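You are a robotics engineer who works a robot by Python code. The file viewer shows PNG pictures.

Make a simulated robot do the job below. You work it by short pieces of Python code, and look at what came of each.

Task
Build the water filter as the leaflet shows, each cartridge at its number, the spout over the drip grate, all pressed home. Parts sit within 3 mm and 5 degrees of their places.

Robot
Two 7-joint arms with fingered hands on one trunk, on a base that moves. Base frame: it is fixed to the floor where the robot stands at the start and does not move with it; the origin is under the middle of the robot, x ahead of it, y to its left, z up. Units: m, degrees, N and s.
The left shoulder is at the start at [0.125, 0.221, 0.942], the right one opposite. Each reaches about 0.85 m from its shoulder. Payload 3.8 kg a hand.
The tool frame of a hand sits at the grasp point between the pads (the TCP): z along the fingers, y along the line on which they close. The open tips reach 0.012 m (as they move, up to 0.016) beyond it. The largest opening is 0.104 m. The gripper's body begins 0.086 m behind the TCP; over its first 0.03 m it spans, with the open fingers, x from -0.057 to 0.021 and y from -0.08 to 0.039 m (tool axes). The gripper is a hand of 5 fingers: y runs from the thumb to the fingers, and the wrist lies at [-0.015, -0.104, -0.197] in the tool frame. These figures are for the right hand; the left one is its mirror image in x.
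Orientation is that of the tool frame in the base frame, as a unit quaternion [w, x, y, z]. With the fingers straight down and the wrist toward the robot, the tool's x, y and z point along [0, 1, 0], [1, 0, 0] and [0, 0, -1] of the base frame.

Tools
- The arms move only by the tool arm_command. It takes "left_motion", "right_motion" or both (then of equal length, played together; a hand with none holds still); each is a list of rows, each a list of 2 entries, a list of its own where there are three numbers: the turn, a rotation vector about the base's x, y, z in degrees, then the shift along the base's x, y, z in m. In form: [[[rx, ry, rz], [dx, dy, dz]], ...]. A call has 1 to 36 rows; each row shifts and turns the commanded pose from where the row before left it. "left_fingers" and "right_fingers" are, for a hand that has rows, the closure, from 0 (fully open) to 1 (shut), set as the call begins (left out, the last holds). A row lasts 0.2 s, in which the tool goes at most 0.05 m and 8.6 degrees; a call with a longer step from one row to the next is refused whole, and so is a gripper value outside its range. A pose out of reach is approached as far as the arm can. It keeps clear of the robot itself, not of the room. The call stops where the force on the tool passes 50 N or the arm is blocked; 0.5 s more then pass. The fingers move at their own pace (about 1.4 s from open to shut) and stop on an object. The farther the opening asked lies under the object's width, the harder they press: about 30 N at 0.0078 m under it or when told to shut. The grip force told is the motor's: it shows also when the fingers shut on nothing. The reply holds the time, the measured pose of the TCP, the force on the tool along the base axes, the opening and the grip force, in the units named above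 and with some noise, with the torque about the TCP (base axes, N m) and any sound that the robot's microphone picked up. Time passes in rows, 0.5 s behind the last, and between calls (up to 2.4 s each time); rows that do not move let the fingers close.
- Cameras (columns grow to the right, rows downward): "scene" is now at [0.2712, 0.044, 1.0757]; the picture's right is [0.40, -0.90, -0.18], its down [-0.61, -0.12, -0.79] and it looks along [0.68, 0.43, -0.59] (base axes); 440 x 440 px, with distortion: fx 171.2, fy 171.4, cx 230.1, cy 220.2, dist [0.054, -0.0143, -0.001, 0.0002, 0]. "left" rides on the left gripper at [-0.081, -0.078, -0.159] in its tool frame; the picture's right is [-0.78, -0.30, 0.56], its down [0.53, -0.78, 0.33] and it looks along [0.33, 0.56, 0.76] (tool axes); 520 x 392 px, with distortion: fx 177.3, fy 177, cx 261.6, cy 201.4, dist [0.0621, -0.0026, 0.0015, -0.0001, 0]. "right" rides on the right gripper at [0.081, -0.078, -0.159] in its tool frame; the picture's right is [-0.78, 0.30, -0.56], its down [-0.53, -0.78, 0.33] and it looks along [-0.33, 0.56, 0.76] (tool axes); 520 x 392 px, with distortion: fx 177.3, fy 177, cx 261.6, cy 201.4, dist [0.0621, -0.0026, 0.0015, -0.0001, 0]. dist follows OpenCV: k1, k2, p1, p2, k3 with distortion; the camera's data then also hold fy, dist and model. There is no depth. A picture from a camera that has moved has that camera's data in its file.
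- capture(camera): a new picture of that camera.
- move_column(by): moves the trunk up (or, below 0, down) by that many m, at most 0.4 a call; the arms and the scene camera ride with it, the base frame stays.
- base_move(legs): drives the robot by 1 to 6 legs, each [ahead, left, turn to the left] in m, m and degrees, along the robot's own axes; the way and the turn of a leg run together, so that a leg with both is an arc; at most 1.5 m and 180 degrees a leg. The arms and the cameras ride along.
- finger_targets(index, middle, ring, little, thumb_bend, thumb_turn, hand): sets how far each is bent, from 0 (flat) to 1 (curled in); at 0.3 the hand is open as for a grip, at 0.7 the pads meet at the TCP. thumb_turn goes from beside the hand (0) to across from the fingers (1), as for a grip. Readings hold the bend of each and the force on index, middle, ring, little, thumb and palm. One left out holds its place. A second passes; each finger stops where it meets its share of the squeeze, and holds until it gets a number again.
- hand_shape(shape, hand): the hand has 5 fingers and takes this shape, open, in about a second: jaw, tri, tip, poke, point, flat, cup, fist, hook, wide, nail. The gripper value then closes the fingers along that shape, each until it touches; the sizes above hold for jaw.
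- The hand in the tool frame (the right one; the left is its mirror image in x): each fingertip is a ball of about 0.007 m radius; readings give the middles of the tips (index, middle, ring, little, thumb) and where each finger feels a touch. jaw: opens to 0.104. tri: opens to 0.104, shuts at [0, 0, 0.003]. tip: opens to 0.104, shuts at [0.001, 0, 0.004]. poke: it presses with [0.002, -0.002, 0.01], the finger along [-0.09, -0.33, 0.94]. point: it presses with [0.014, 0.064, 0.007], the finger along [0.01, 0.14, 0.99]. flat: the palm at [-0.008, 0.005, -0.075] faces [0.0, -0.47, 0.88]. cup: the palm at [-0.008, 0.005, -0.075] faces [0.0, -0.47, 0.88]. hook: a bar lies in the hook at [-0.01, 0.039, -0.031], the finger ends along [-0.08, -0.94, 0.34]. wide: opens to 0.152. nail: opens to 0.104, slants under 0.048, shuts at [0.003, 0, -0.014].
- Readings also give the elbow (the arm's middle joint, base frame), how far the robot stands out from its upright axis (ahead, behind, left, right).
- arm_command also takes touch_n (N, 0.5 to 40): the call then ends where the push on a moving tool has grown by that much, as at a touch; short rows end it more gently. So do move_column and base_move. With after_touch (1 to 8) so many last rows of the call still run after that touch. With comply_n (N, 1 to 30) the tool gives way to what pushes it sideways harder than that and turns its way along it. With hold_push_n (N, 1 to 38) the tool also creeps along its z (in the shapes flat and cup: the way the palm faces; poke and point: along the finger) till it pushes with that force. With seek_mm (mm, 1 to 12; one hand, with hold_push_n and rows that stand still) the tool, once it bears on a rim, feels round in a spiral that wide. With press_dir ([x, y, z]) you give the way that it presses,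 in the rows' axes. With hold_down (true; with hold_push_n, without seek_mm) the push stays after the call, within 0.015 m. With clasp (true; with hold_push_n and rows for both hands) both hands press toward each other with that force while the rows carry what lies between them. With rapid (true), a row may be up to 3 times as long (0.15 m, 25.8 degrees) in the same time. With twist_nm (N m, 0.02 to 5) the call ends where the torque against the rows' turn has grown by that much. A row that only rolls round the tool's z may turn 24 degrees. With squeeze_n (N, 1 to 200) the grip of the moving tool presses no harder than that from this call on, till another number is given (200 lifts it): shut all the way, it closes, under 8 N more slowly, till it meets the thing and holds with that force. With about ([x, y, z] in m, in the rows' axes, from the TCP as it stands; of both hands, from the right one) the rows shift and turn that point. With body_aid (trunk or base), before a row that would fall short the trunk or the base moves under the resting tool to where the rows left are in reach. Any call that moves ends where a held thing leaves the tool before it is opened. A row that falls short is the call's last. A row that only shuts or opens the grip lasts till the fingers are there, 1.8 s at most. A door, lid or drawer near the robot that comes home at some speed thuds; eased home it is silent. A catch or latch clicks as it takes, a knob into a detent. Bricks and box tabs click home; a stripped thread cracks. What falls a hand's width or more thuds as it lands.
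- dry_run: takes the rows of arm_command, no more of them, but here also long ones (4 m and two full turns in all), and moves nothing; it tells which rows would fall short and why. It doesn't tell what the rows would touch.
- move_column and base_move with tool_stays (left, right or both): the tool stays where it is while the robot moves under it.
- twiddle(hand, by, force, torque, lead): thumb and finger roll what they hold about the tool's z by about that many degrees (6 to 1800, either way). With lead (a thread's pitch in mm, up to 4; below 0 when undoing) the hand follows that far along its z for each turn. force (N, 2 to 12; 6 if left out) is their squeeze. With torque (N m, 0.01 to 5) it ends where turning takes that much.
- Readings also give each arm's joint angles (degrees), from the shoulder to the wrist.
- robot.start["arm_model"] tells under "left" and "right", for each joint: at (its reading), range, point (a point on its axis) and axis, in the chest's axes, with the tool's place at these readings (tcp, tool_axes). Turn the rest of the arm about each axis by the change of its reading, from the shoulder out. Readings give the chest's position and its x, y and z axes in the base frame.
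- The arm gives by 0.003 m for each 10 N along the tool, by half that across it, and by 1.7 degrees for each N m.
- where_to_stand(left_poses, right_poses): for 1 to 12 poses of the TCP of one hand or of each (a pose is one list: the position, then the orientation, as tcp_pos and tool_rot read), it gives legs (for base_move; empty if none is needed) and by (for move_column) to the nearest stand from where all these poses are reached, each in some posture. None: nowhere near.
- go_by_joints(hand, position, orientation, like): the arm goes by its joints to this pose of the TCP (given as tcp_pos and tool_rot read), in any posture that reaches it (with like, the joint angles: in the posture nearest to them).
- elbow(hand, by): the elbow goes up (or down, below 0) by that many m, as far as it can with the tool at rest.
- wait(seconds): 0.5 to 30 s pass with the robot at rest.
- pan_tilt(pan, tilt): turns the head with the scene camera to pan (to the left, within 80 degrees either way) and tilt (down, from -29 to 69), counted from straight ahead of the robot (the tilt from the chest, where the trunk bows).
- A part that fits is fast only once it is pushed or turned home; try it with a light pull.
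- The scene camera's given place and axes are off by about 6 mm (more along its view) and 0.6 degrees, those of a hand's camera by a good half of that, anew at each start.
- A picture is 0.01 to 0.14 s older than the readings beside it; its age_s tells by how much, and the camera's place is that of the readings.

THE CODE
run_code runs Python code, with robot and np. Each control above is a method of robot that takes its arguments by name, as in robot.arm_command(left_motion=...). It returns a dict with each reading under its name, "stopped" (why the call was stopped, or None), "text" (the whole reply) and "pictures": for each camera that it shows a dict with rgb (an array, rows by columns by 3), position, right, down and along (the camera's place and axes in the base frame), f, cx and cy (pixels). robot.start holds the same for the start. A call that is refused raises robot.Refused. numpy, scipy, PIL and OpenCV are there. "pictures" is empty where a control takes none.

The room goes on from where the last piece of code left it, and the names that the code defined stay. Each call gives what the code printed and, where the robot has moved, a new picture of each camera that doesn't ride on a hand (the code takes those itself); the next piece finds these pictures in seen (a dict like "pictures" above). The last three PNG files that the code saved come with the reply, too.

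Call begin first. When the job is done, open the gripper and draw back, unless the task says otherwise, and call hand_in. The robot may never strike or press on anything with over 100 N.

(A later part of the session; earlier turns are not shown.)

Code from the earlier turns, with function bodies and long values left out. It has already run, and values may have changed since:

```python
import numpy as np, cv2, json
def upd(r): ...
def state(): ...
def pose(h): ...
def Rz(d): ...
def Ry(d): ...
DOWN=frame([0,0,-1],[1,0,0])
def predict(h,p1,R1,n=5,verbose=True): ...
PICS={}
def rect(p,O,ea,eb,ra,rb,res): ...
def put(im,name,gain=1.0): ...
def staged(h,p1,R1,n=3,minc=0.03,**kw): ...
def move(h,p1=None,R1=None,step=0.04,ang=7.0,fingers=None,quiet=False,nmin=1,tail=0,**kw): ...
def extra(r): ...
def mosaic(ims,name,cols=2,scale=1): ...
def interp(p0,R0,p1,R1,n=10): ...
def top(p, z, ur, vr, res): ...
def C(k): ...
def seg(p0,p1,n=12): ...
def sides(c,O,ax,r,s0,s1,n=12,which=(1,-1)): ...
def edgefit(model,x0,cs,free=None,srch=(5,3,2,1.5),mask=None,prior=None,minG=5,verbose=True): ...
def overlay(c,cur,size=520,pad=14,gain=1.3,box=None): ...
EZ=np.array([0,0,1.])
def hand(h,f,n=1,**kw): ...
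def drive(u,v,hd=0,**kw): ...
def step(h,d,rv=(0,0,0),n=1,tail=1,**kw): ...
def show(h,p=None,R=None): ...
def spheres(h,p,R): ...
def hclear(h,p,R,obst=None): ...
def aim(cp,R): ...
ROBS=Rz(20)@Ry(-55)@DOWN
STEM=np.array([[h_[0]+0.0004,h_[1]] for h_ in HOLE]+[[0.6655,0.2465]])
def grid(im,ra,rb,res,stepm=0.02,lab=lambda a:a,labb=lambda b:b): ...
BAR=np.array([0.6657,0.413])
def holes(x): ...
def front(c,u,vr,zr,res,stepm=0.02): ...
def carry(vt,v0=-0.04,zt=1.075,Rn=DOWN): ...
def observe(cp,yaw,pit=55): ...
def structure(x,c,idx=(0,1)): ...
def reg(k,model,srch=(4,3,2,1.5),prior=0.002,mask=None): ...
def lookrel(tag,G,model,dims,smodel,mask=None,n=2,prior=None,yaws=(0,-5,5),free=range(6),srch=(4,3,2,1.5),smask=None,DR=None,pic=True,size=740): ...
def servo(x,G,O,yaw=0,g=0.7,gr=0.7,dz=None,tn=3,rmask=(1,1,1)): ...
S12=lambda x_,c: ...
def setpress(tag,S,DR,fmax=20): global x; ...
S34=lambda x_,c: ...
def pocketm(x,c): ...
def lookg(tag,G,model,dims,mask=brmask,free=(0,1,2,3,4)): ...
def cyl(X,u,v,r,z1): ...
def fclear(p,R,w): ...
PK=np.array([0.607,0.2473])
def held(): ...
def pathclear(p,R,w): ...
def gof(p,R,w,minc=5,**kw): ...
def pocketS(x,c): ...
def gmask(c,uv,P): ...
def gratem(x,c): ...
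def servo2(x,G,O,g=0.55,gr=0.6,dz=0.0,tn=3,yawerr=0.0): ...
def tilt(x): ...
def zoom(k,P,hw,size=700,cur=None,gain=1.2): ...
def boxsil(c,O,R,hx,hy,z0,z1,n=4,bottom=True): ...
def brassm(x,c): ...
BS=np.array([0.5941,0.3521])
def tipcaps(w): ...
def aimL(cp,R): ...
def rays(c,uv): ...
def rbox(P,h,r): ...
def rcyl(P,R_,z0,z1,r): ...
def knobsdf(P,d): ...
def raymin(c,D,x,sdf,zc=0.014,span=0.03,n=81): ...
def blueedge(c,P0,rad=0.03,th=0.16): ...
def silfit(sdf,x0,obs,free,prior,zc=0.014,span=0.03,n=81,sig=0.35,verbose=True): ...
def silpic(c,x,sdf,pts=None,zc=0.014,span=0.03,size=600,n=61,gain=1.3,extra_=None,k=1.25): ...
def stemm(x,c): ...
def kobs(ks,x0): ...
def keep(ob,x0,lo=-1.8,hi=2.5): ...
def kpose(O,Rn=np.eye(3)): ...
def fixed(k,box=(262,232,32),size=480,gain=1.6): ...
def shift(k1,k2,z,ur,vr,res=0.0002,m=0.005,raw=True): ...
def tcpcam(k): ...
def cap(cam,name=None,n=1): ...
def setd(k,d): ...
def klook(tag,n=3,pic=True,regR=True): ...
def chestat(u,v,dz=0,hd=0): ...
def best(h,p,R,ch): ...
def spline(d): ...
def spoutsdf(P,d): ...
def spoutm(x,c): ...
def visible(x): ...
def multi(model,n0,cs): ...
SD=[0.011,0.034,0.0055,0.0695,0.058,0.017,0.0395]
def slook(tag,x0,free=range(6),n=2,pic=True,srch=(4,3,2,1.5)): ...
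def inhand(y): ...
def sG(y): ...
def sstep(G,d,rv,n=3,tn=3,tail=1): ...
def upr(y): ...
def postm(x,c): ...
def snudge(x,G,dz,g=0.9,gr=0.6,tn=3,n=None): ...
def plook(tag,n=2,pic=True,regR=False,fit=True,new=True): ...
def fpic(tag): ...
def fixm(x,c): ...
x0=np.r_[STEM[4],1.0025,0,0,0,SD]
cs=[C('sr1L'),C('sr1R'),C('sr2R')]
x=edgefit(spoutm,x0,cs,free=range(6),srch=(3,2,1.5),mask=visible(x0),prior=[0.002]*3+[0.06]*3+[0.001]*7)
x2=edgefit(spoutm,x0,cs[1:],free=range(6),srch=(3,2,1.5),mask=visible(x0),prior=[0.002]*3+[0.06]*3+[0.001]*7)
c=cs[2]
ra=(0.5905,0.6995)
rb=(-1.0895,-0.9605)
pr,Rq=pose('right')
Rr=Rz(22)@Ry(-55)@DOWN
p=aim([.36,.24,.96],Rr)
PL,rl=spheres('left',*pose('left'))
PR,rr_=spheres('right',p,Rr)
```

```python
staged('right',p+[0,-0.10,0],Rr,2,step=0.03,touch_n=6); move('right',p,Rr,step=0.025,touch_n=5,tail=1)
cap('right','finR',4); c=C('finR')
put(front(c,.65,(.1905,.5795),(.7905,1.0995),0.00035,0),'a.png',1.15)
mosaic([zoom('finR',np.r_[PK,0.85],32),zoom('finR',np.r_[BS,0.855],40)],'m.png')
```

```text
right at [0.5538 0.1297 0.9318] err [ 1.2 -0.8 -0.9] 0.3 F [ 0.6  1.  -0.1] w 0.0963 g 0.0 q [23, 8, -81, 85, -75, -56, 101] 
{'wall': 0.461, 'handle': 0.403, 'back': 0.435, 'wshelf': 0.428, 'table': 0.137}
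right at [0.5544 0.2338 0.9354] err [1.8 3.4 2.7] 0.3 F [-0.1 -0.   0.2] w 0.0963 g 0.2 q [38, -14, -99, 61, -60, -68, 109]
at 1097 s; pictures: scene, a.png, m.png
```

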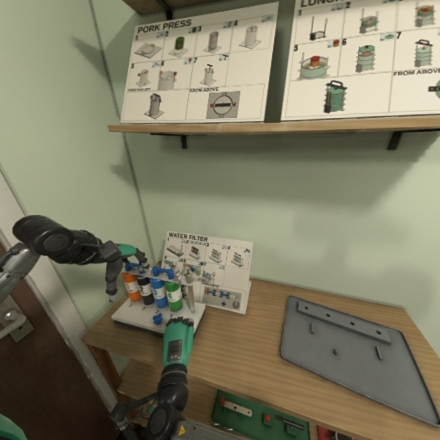

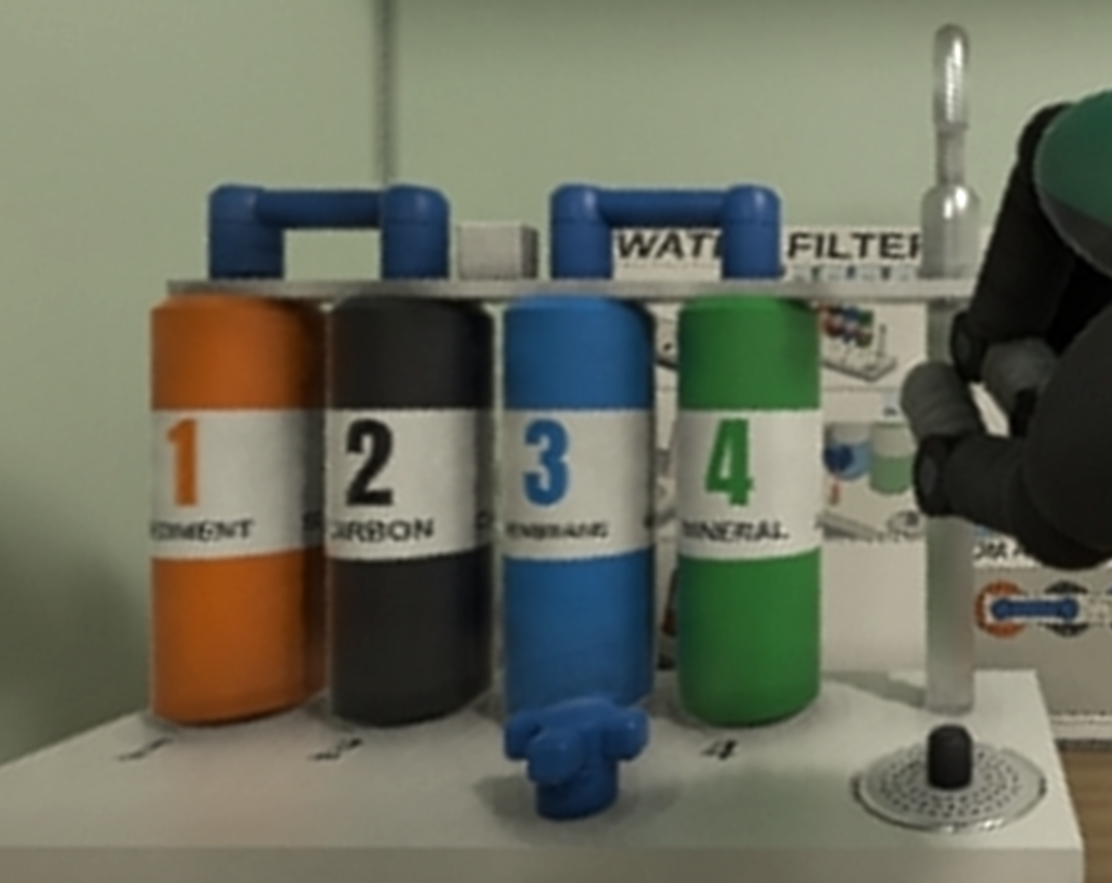

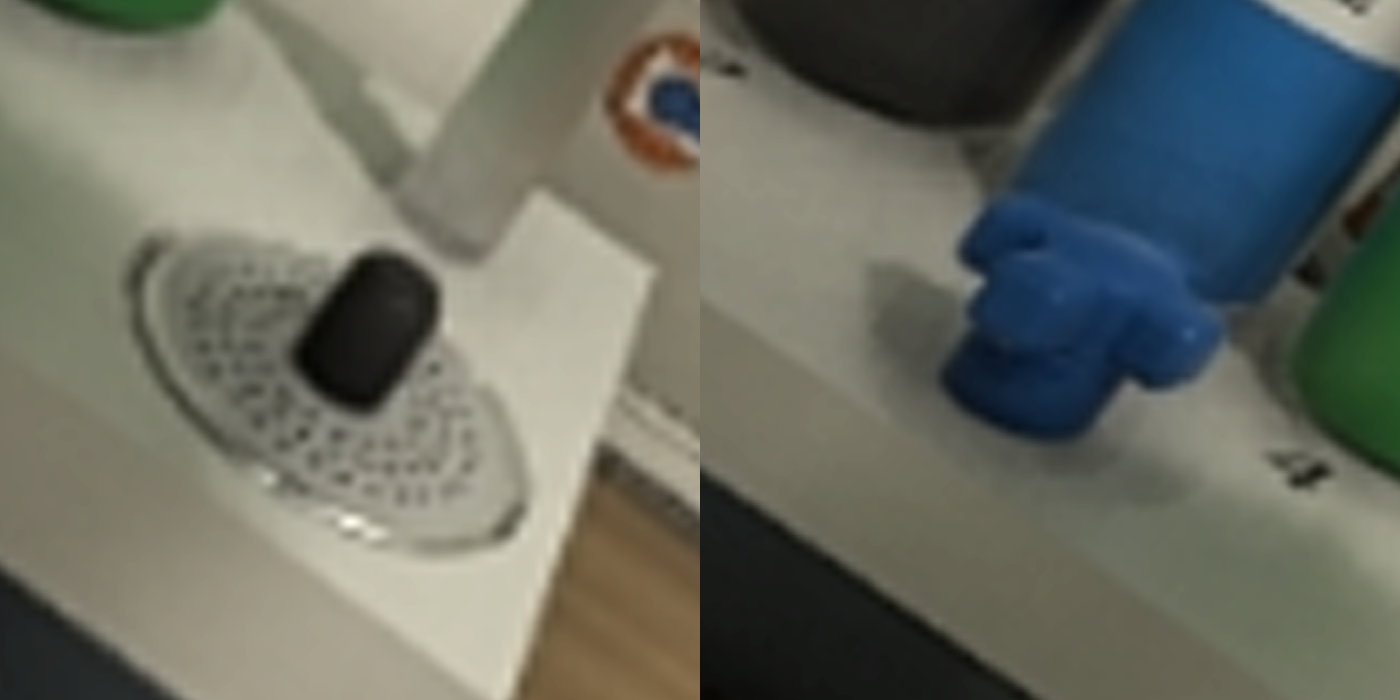

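```python
pr,Rq=pose('right'); move('right',pr+[-0.01,-0.14,0.03],Rq,step=0.03,touch_n=6,quiet=True)
staged('right',[0.57,-0.16,1.0],ROBS,3)
drive(0.145,-0.30); state()
r=upd(robot.hand_shape(shape='jaw',hand='right')); r=upd(robot.hand_shape(shape='jaw',hand='left'))
hand('left',0.0,n=2); hand('right',0.0,n=2)
r=upd(robot.wait(seconds=3)); extra(r); show('left'); show('right')
cap('scene','finS',3); im=np.asarray(PICS['finS']['rgb']); put(cv2.resize(im[200:400,0:260],None,fx=4,fy=4,interpolation=cv2.INTER_CUBIC),'a.png')
```

```text
right at [ 0.5714 -0.1594  1.0018] err [1.4 0.6 1.8] 0.3 F [ 0.5 -0.2  0. ] w 0.0963 g 0.0 q [38, 64, -90, 124, -69, -56, 120] 
{'wall': 0.742, 'handle': 0.682, 'back': 0.419, 'wshelf': 0.359, 'table': 0.203}
robot (array([ 0.1406, -0.3005]), 0.3000000000000007) stop None out [0.45, 0.379, 0.529, 0.533]
left closure 0.0 w 0.0966 g 0.2 ff [0.0, 0.1, 0.0, 0.1, 0.0, 0.0] F [-0.3 -0.2  0.5] stop None
   tips [[-6.1, 54.4, 3.9], [10.9, 58.9, 4.0], [26.8, 60.1, 0.9], [42.7, 57.0, -19.3], [0.0, -58.6, 1.6]] bend [0.33, 0.3, 0.3, 0.3, 0.35, 0.97]
right closure 0.0 w 0.0965 g 0.1 ff [0.1, 0.0, 0.0, 0.1, 0.1, 0.0] F [-0.3 -0.1 -0.3] stop None
   tips [[5.7, 57.6, 2.7], [-11.0, 59.0, 4.0], [-27.2, 58.5, -0.1], [-43.2, 53.7, -16.2], [-0.6, -58.5, 3.0]] bend [0.32, 0.3, 0.3, 0.33, 0.33, 0.97]
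left at [0.52   0.0752 1.1237]   F [-0.   0.2  0.3] M [ 0.   -0.01  0.02] w 0.0966 g 0.0 q [-7, 50, 31, 132, 56, -94, 14] clr 0.197 
right at [ 0.573  -0.4147  1.0018]   F [-1.1  0.1 -0.4] M [-0.    0.02 -0.02] w 0.0965 g 0.1 q [38, 64, -90, 124, -69, -56, 120] clr 0.201
at 1117 s; pictures: scene, a.png
```

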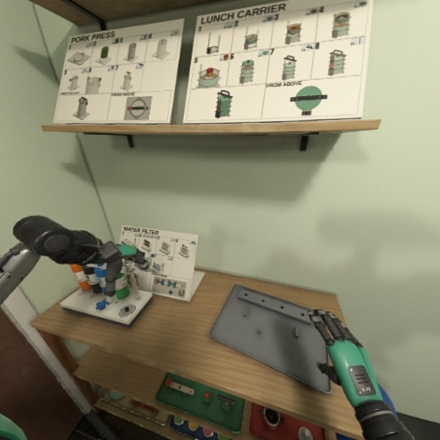

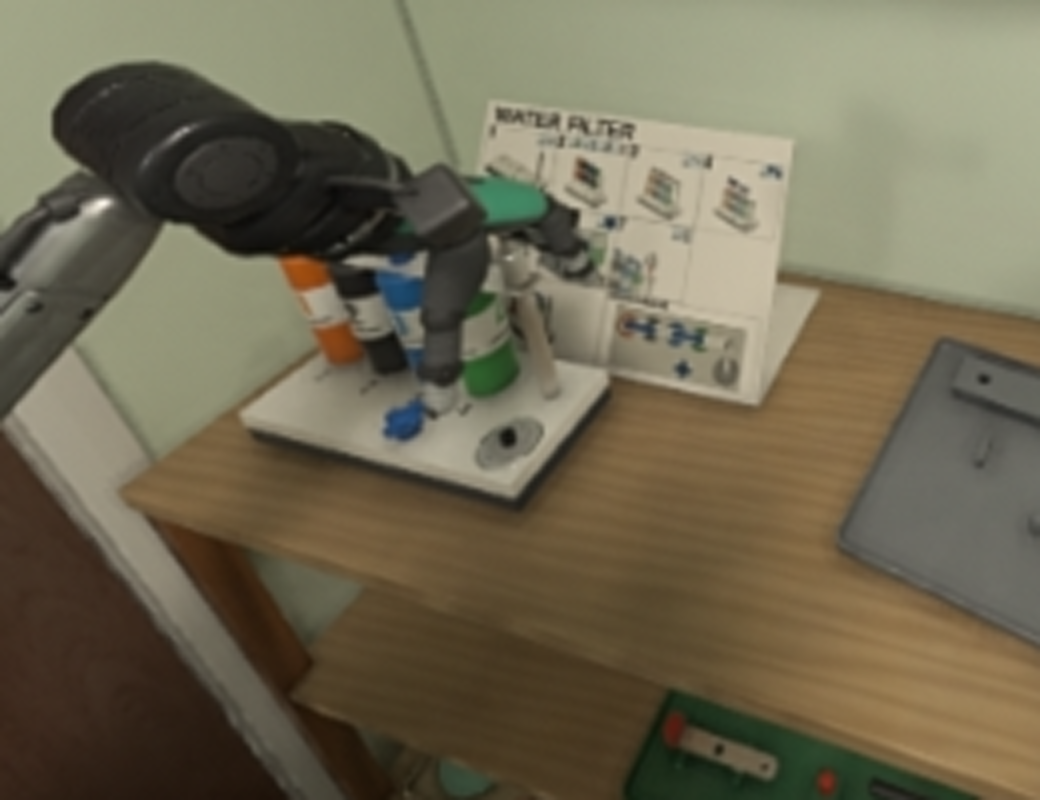

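```python
staged('left',[0.57,-0.10,1.03],DOWN,3,step=0.03,tail=1)
cap('scene','finS',3); im=np.asarray(PICS['finS']['rgb']); put(cv2.resize(im[200:360,20:220],None,fx=5,fy=5,interpolation=cv2.INTER_CUBIC),'a.png')
```

```text
left at [ 0.5708 -0.1009  1.0288] err [ 0.8 -0.9 -1.2] 0.4 F [ 0.5 -0.7  0. ] w 0.0966 g 0.1 q [13, 42, -19, 131, 25, -89, 38] 
{'wall': 0.455, 'handle': 0.397, 'back': 0.345, 'wshelf': 0.223, 'table': 0.294}
at 1123 s; pictures: scene, a.png
```

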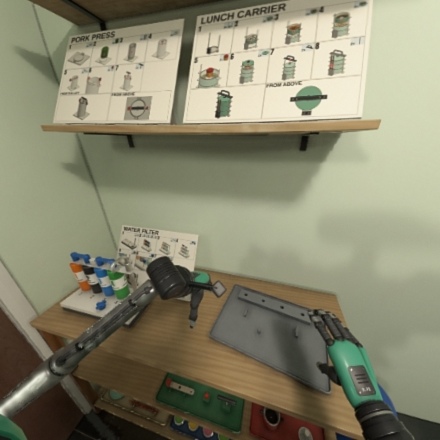

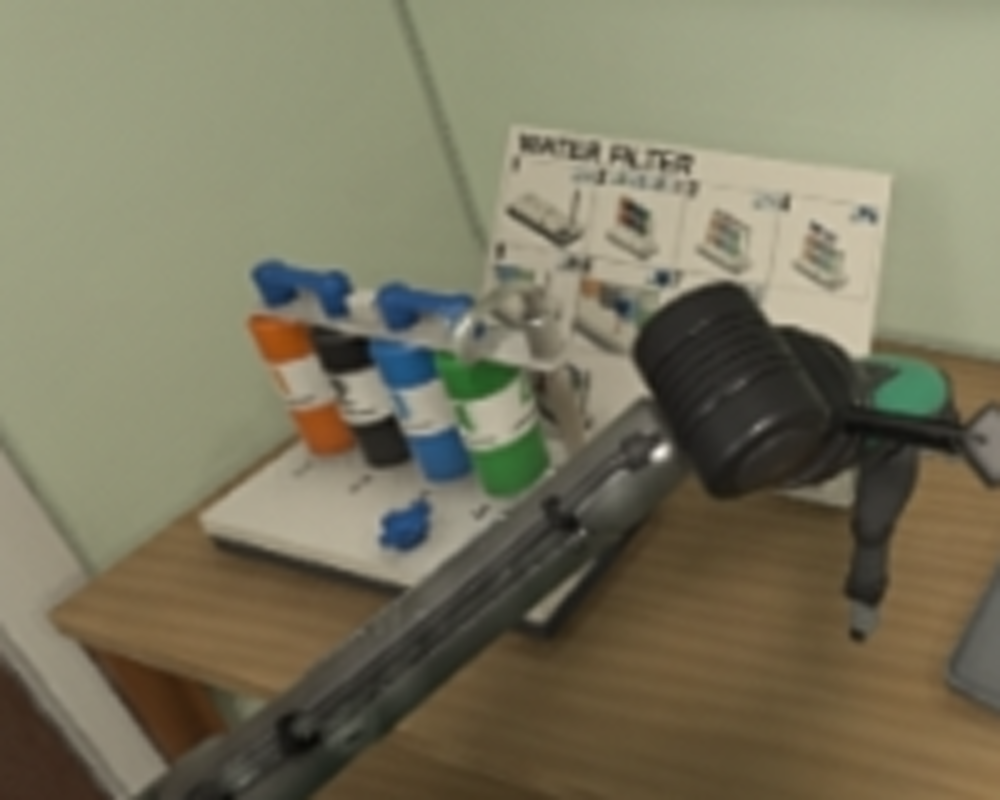

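Request:
hand_in()

```text
Handed in.
```

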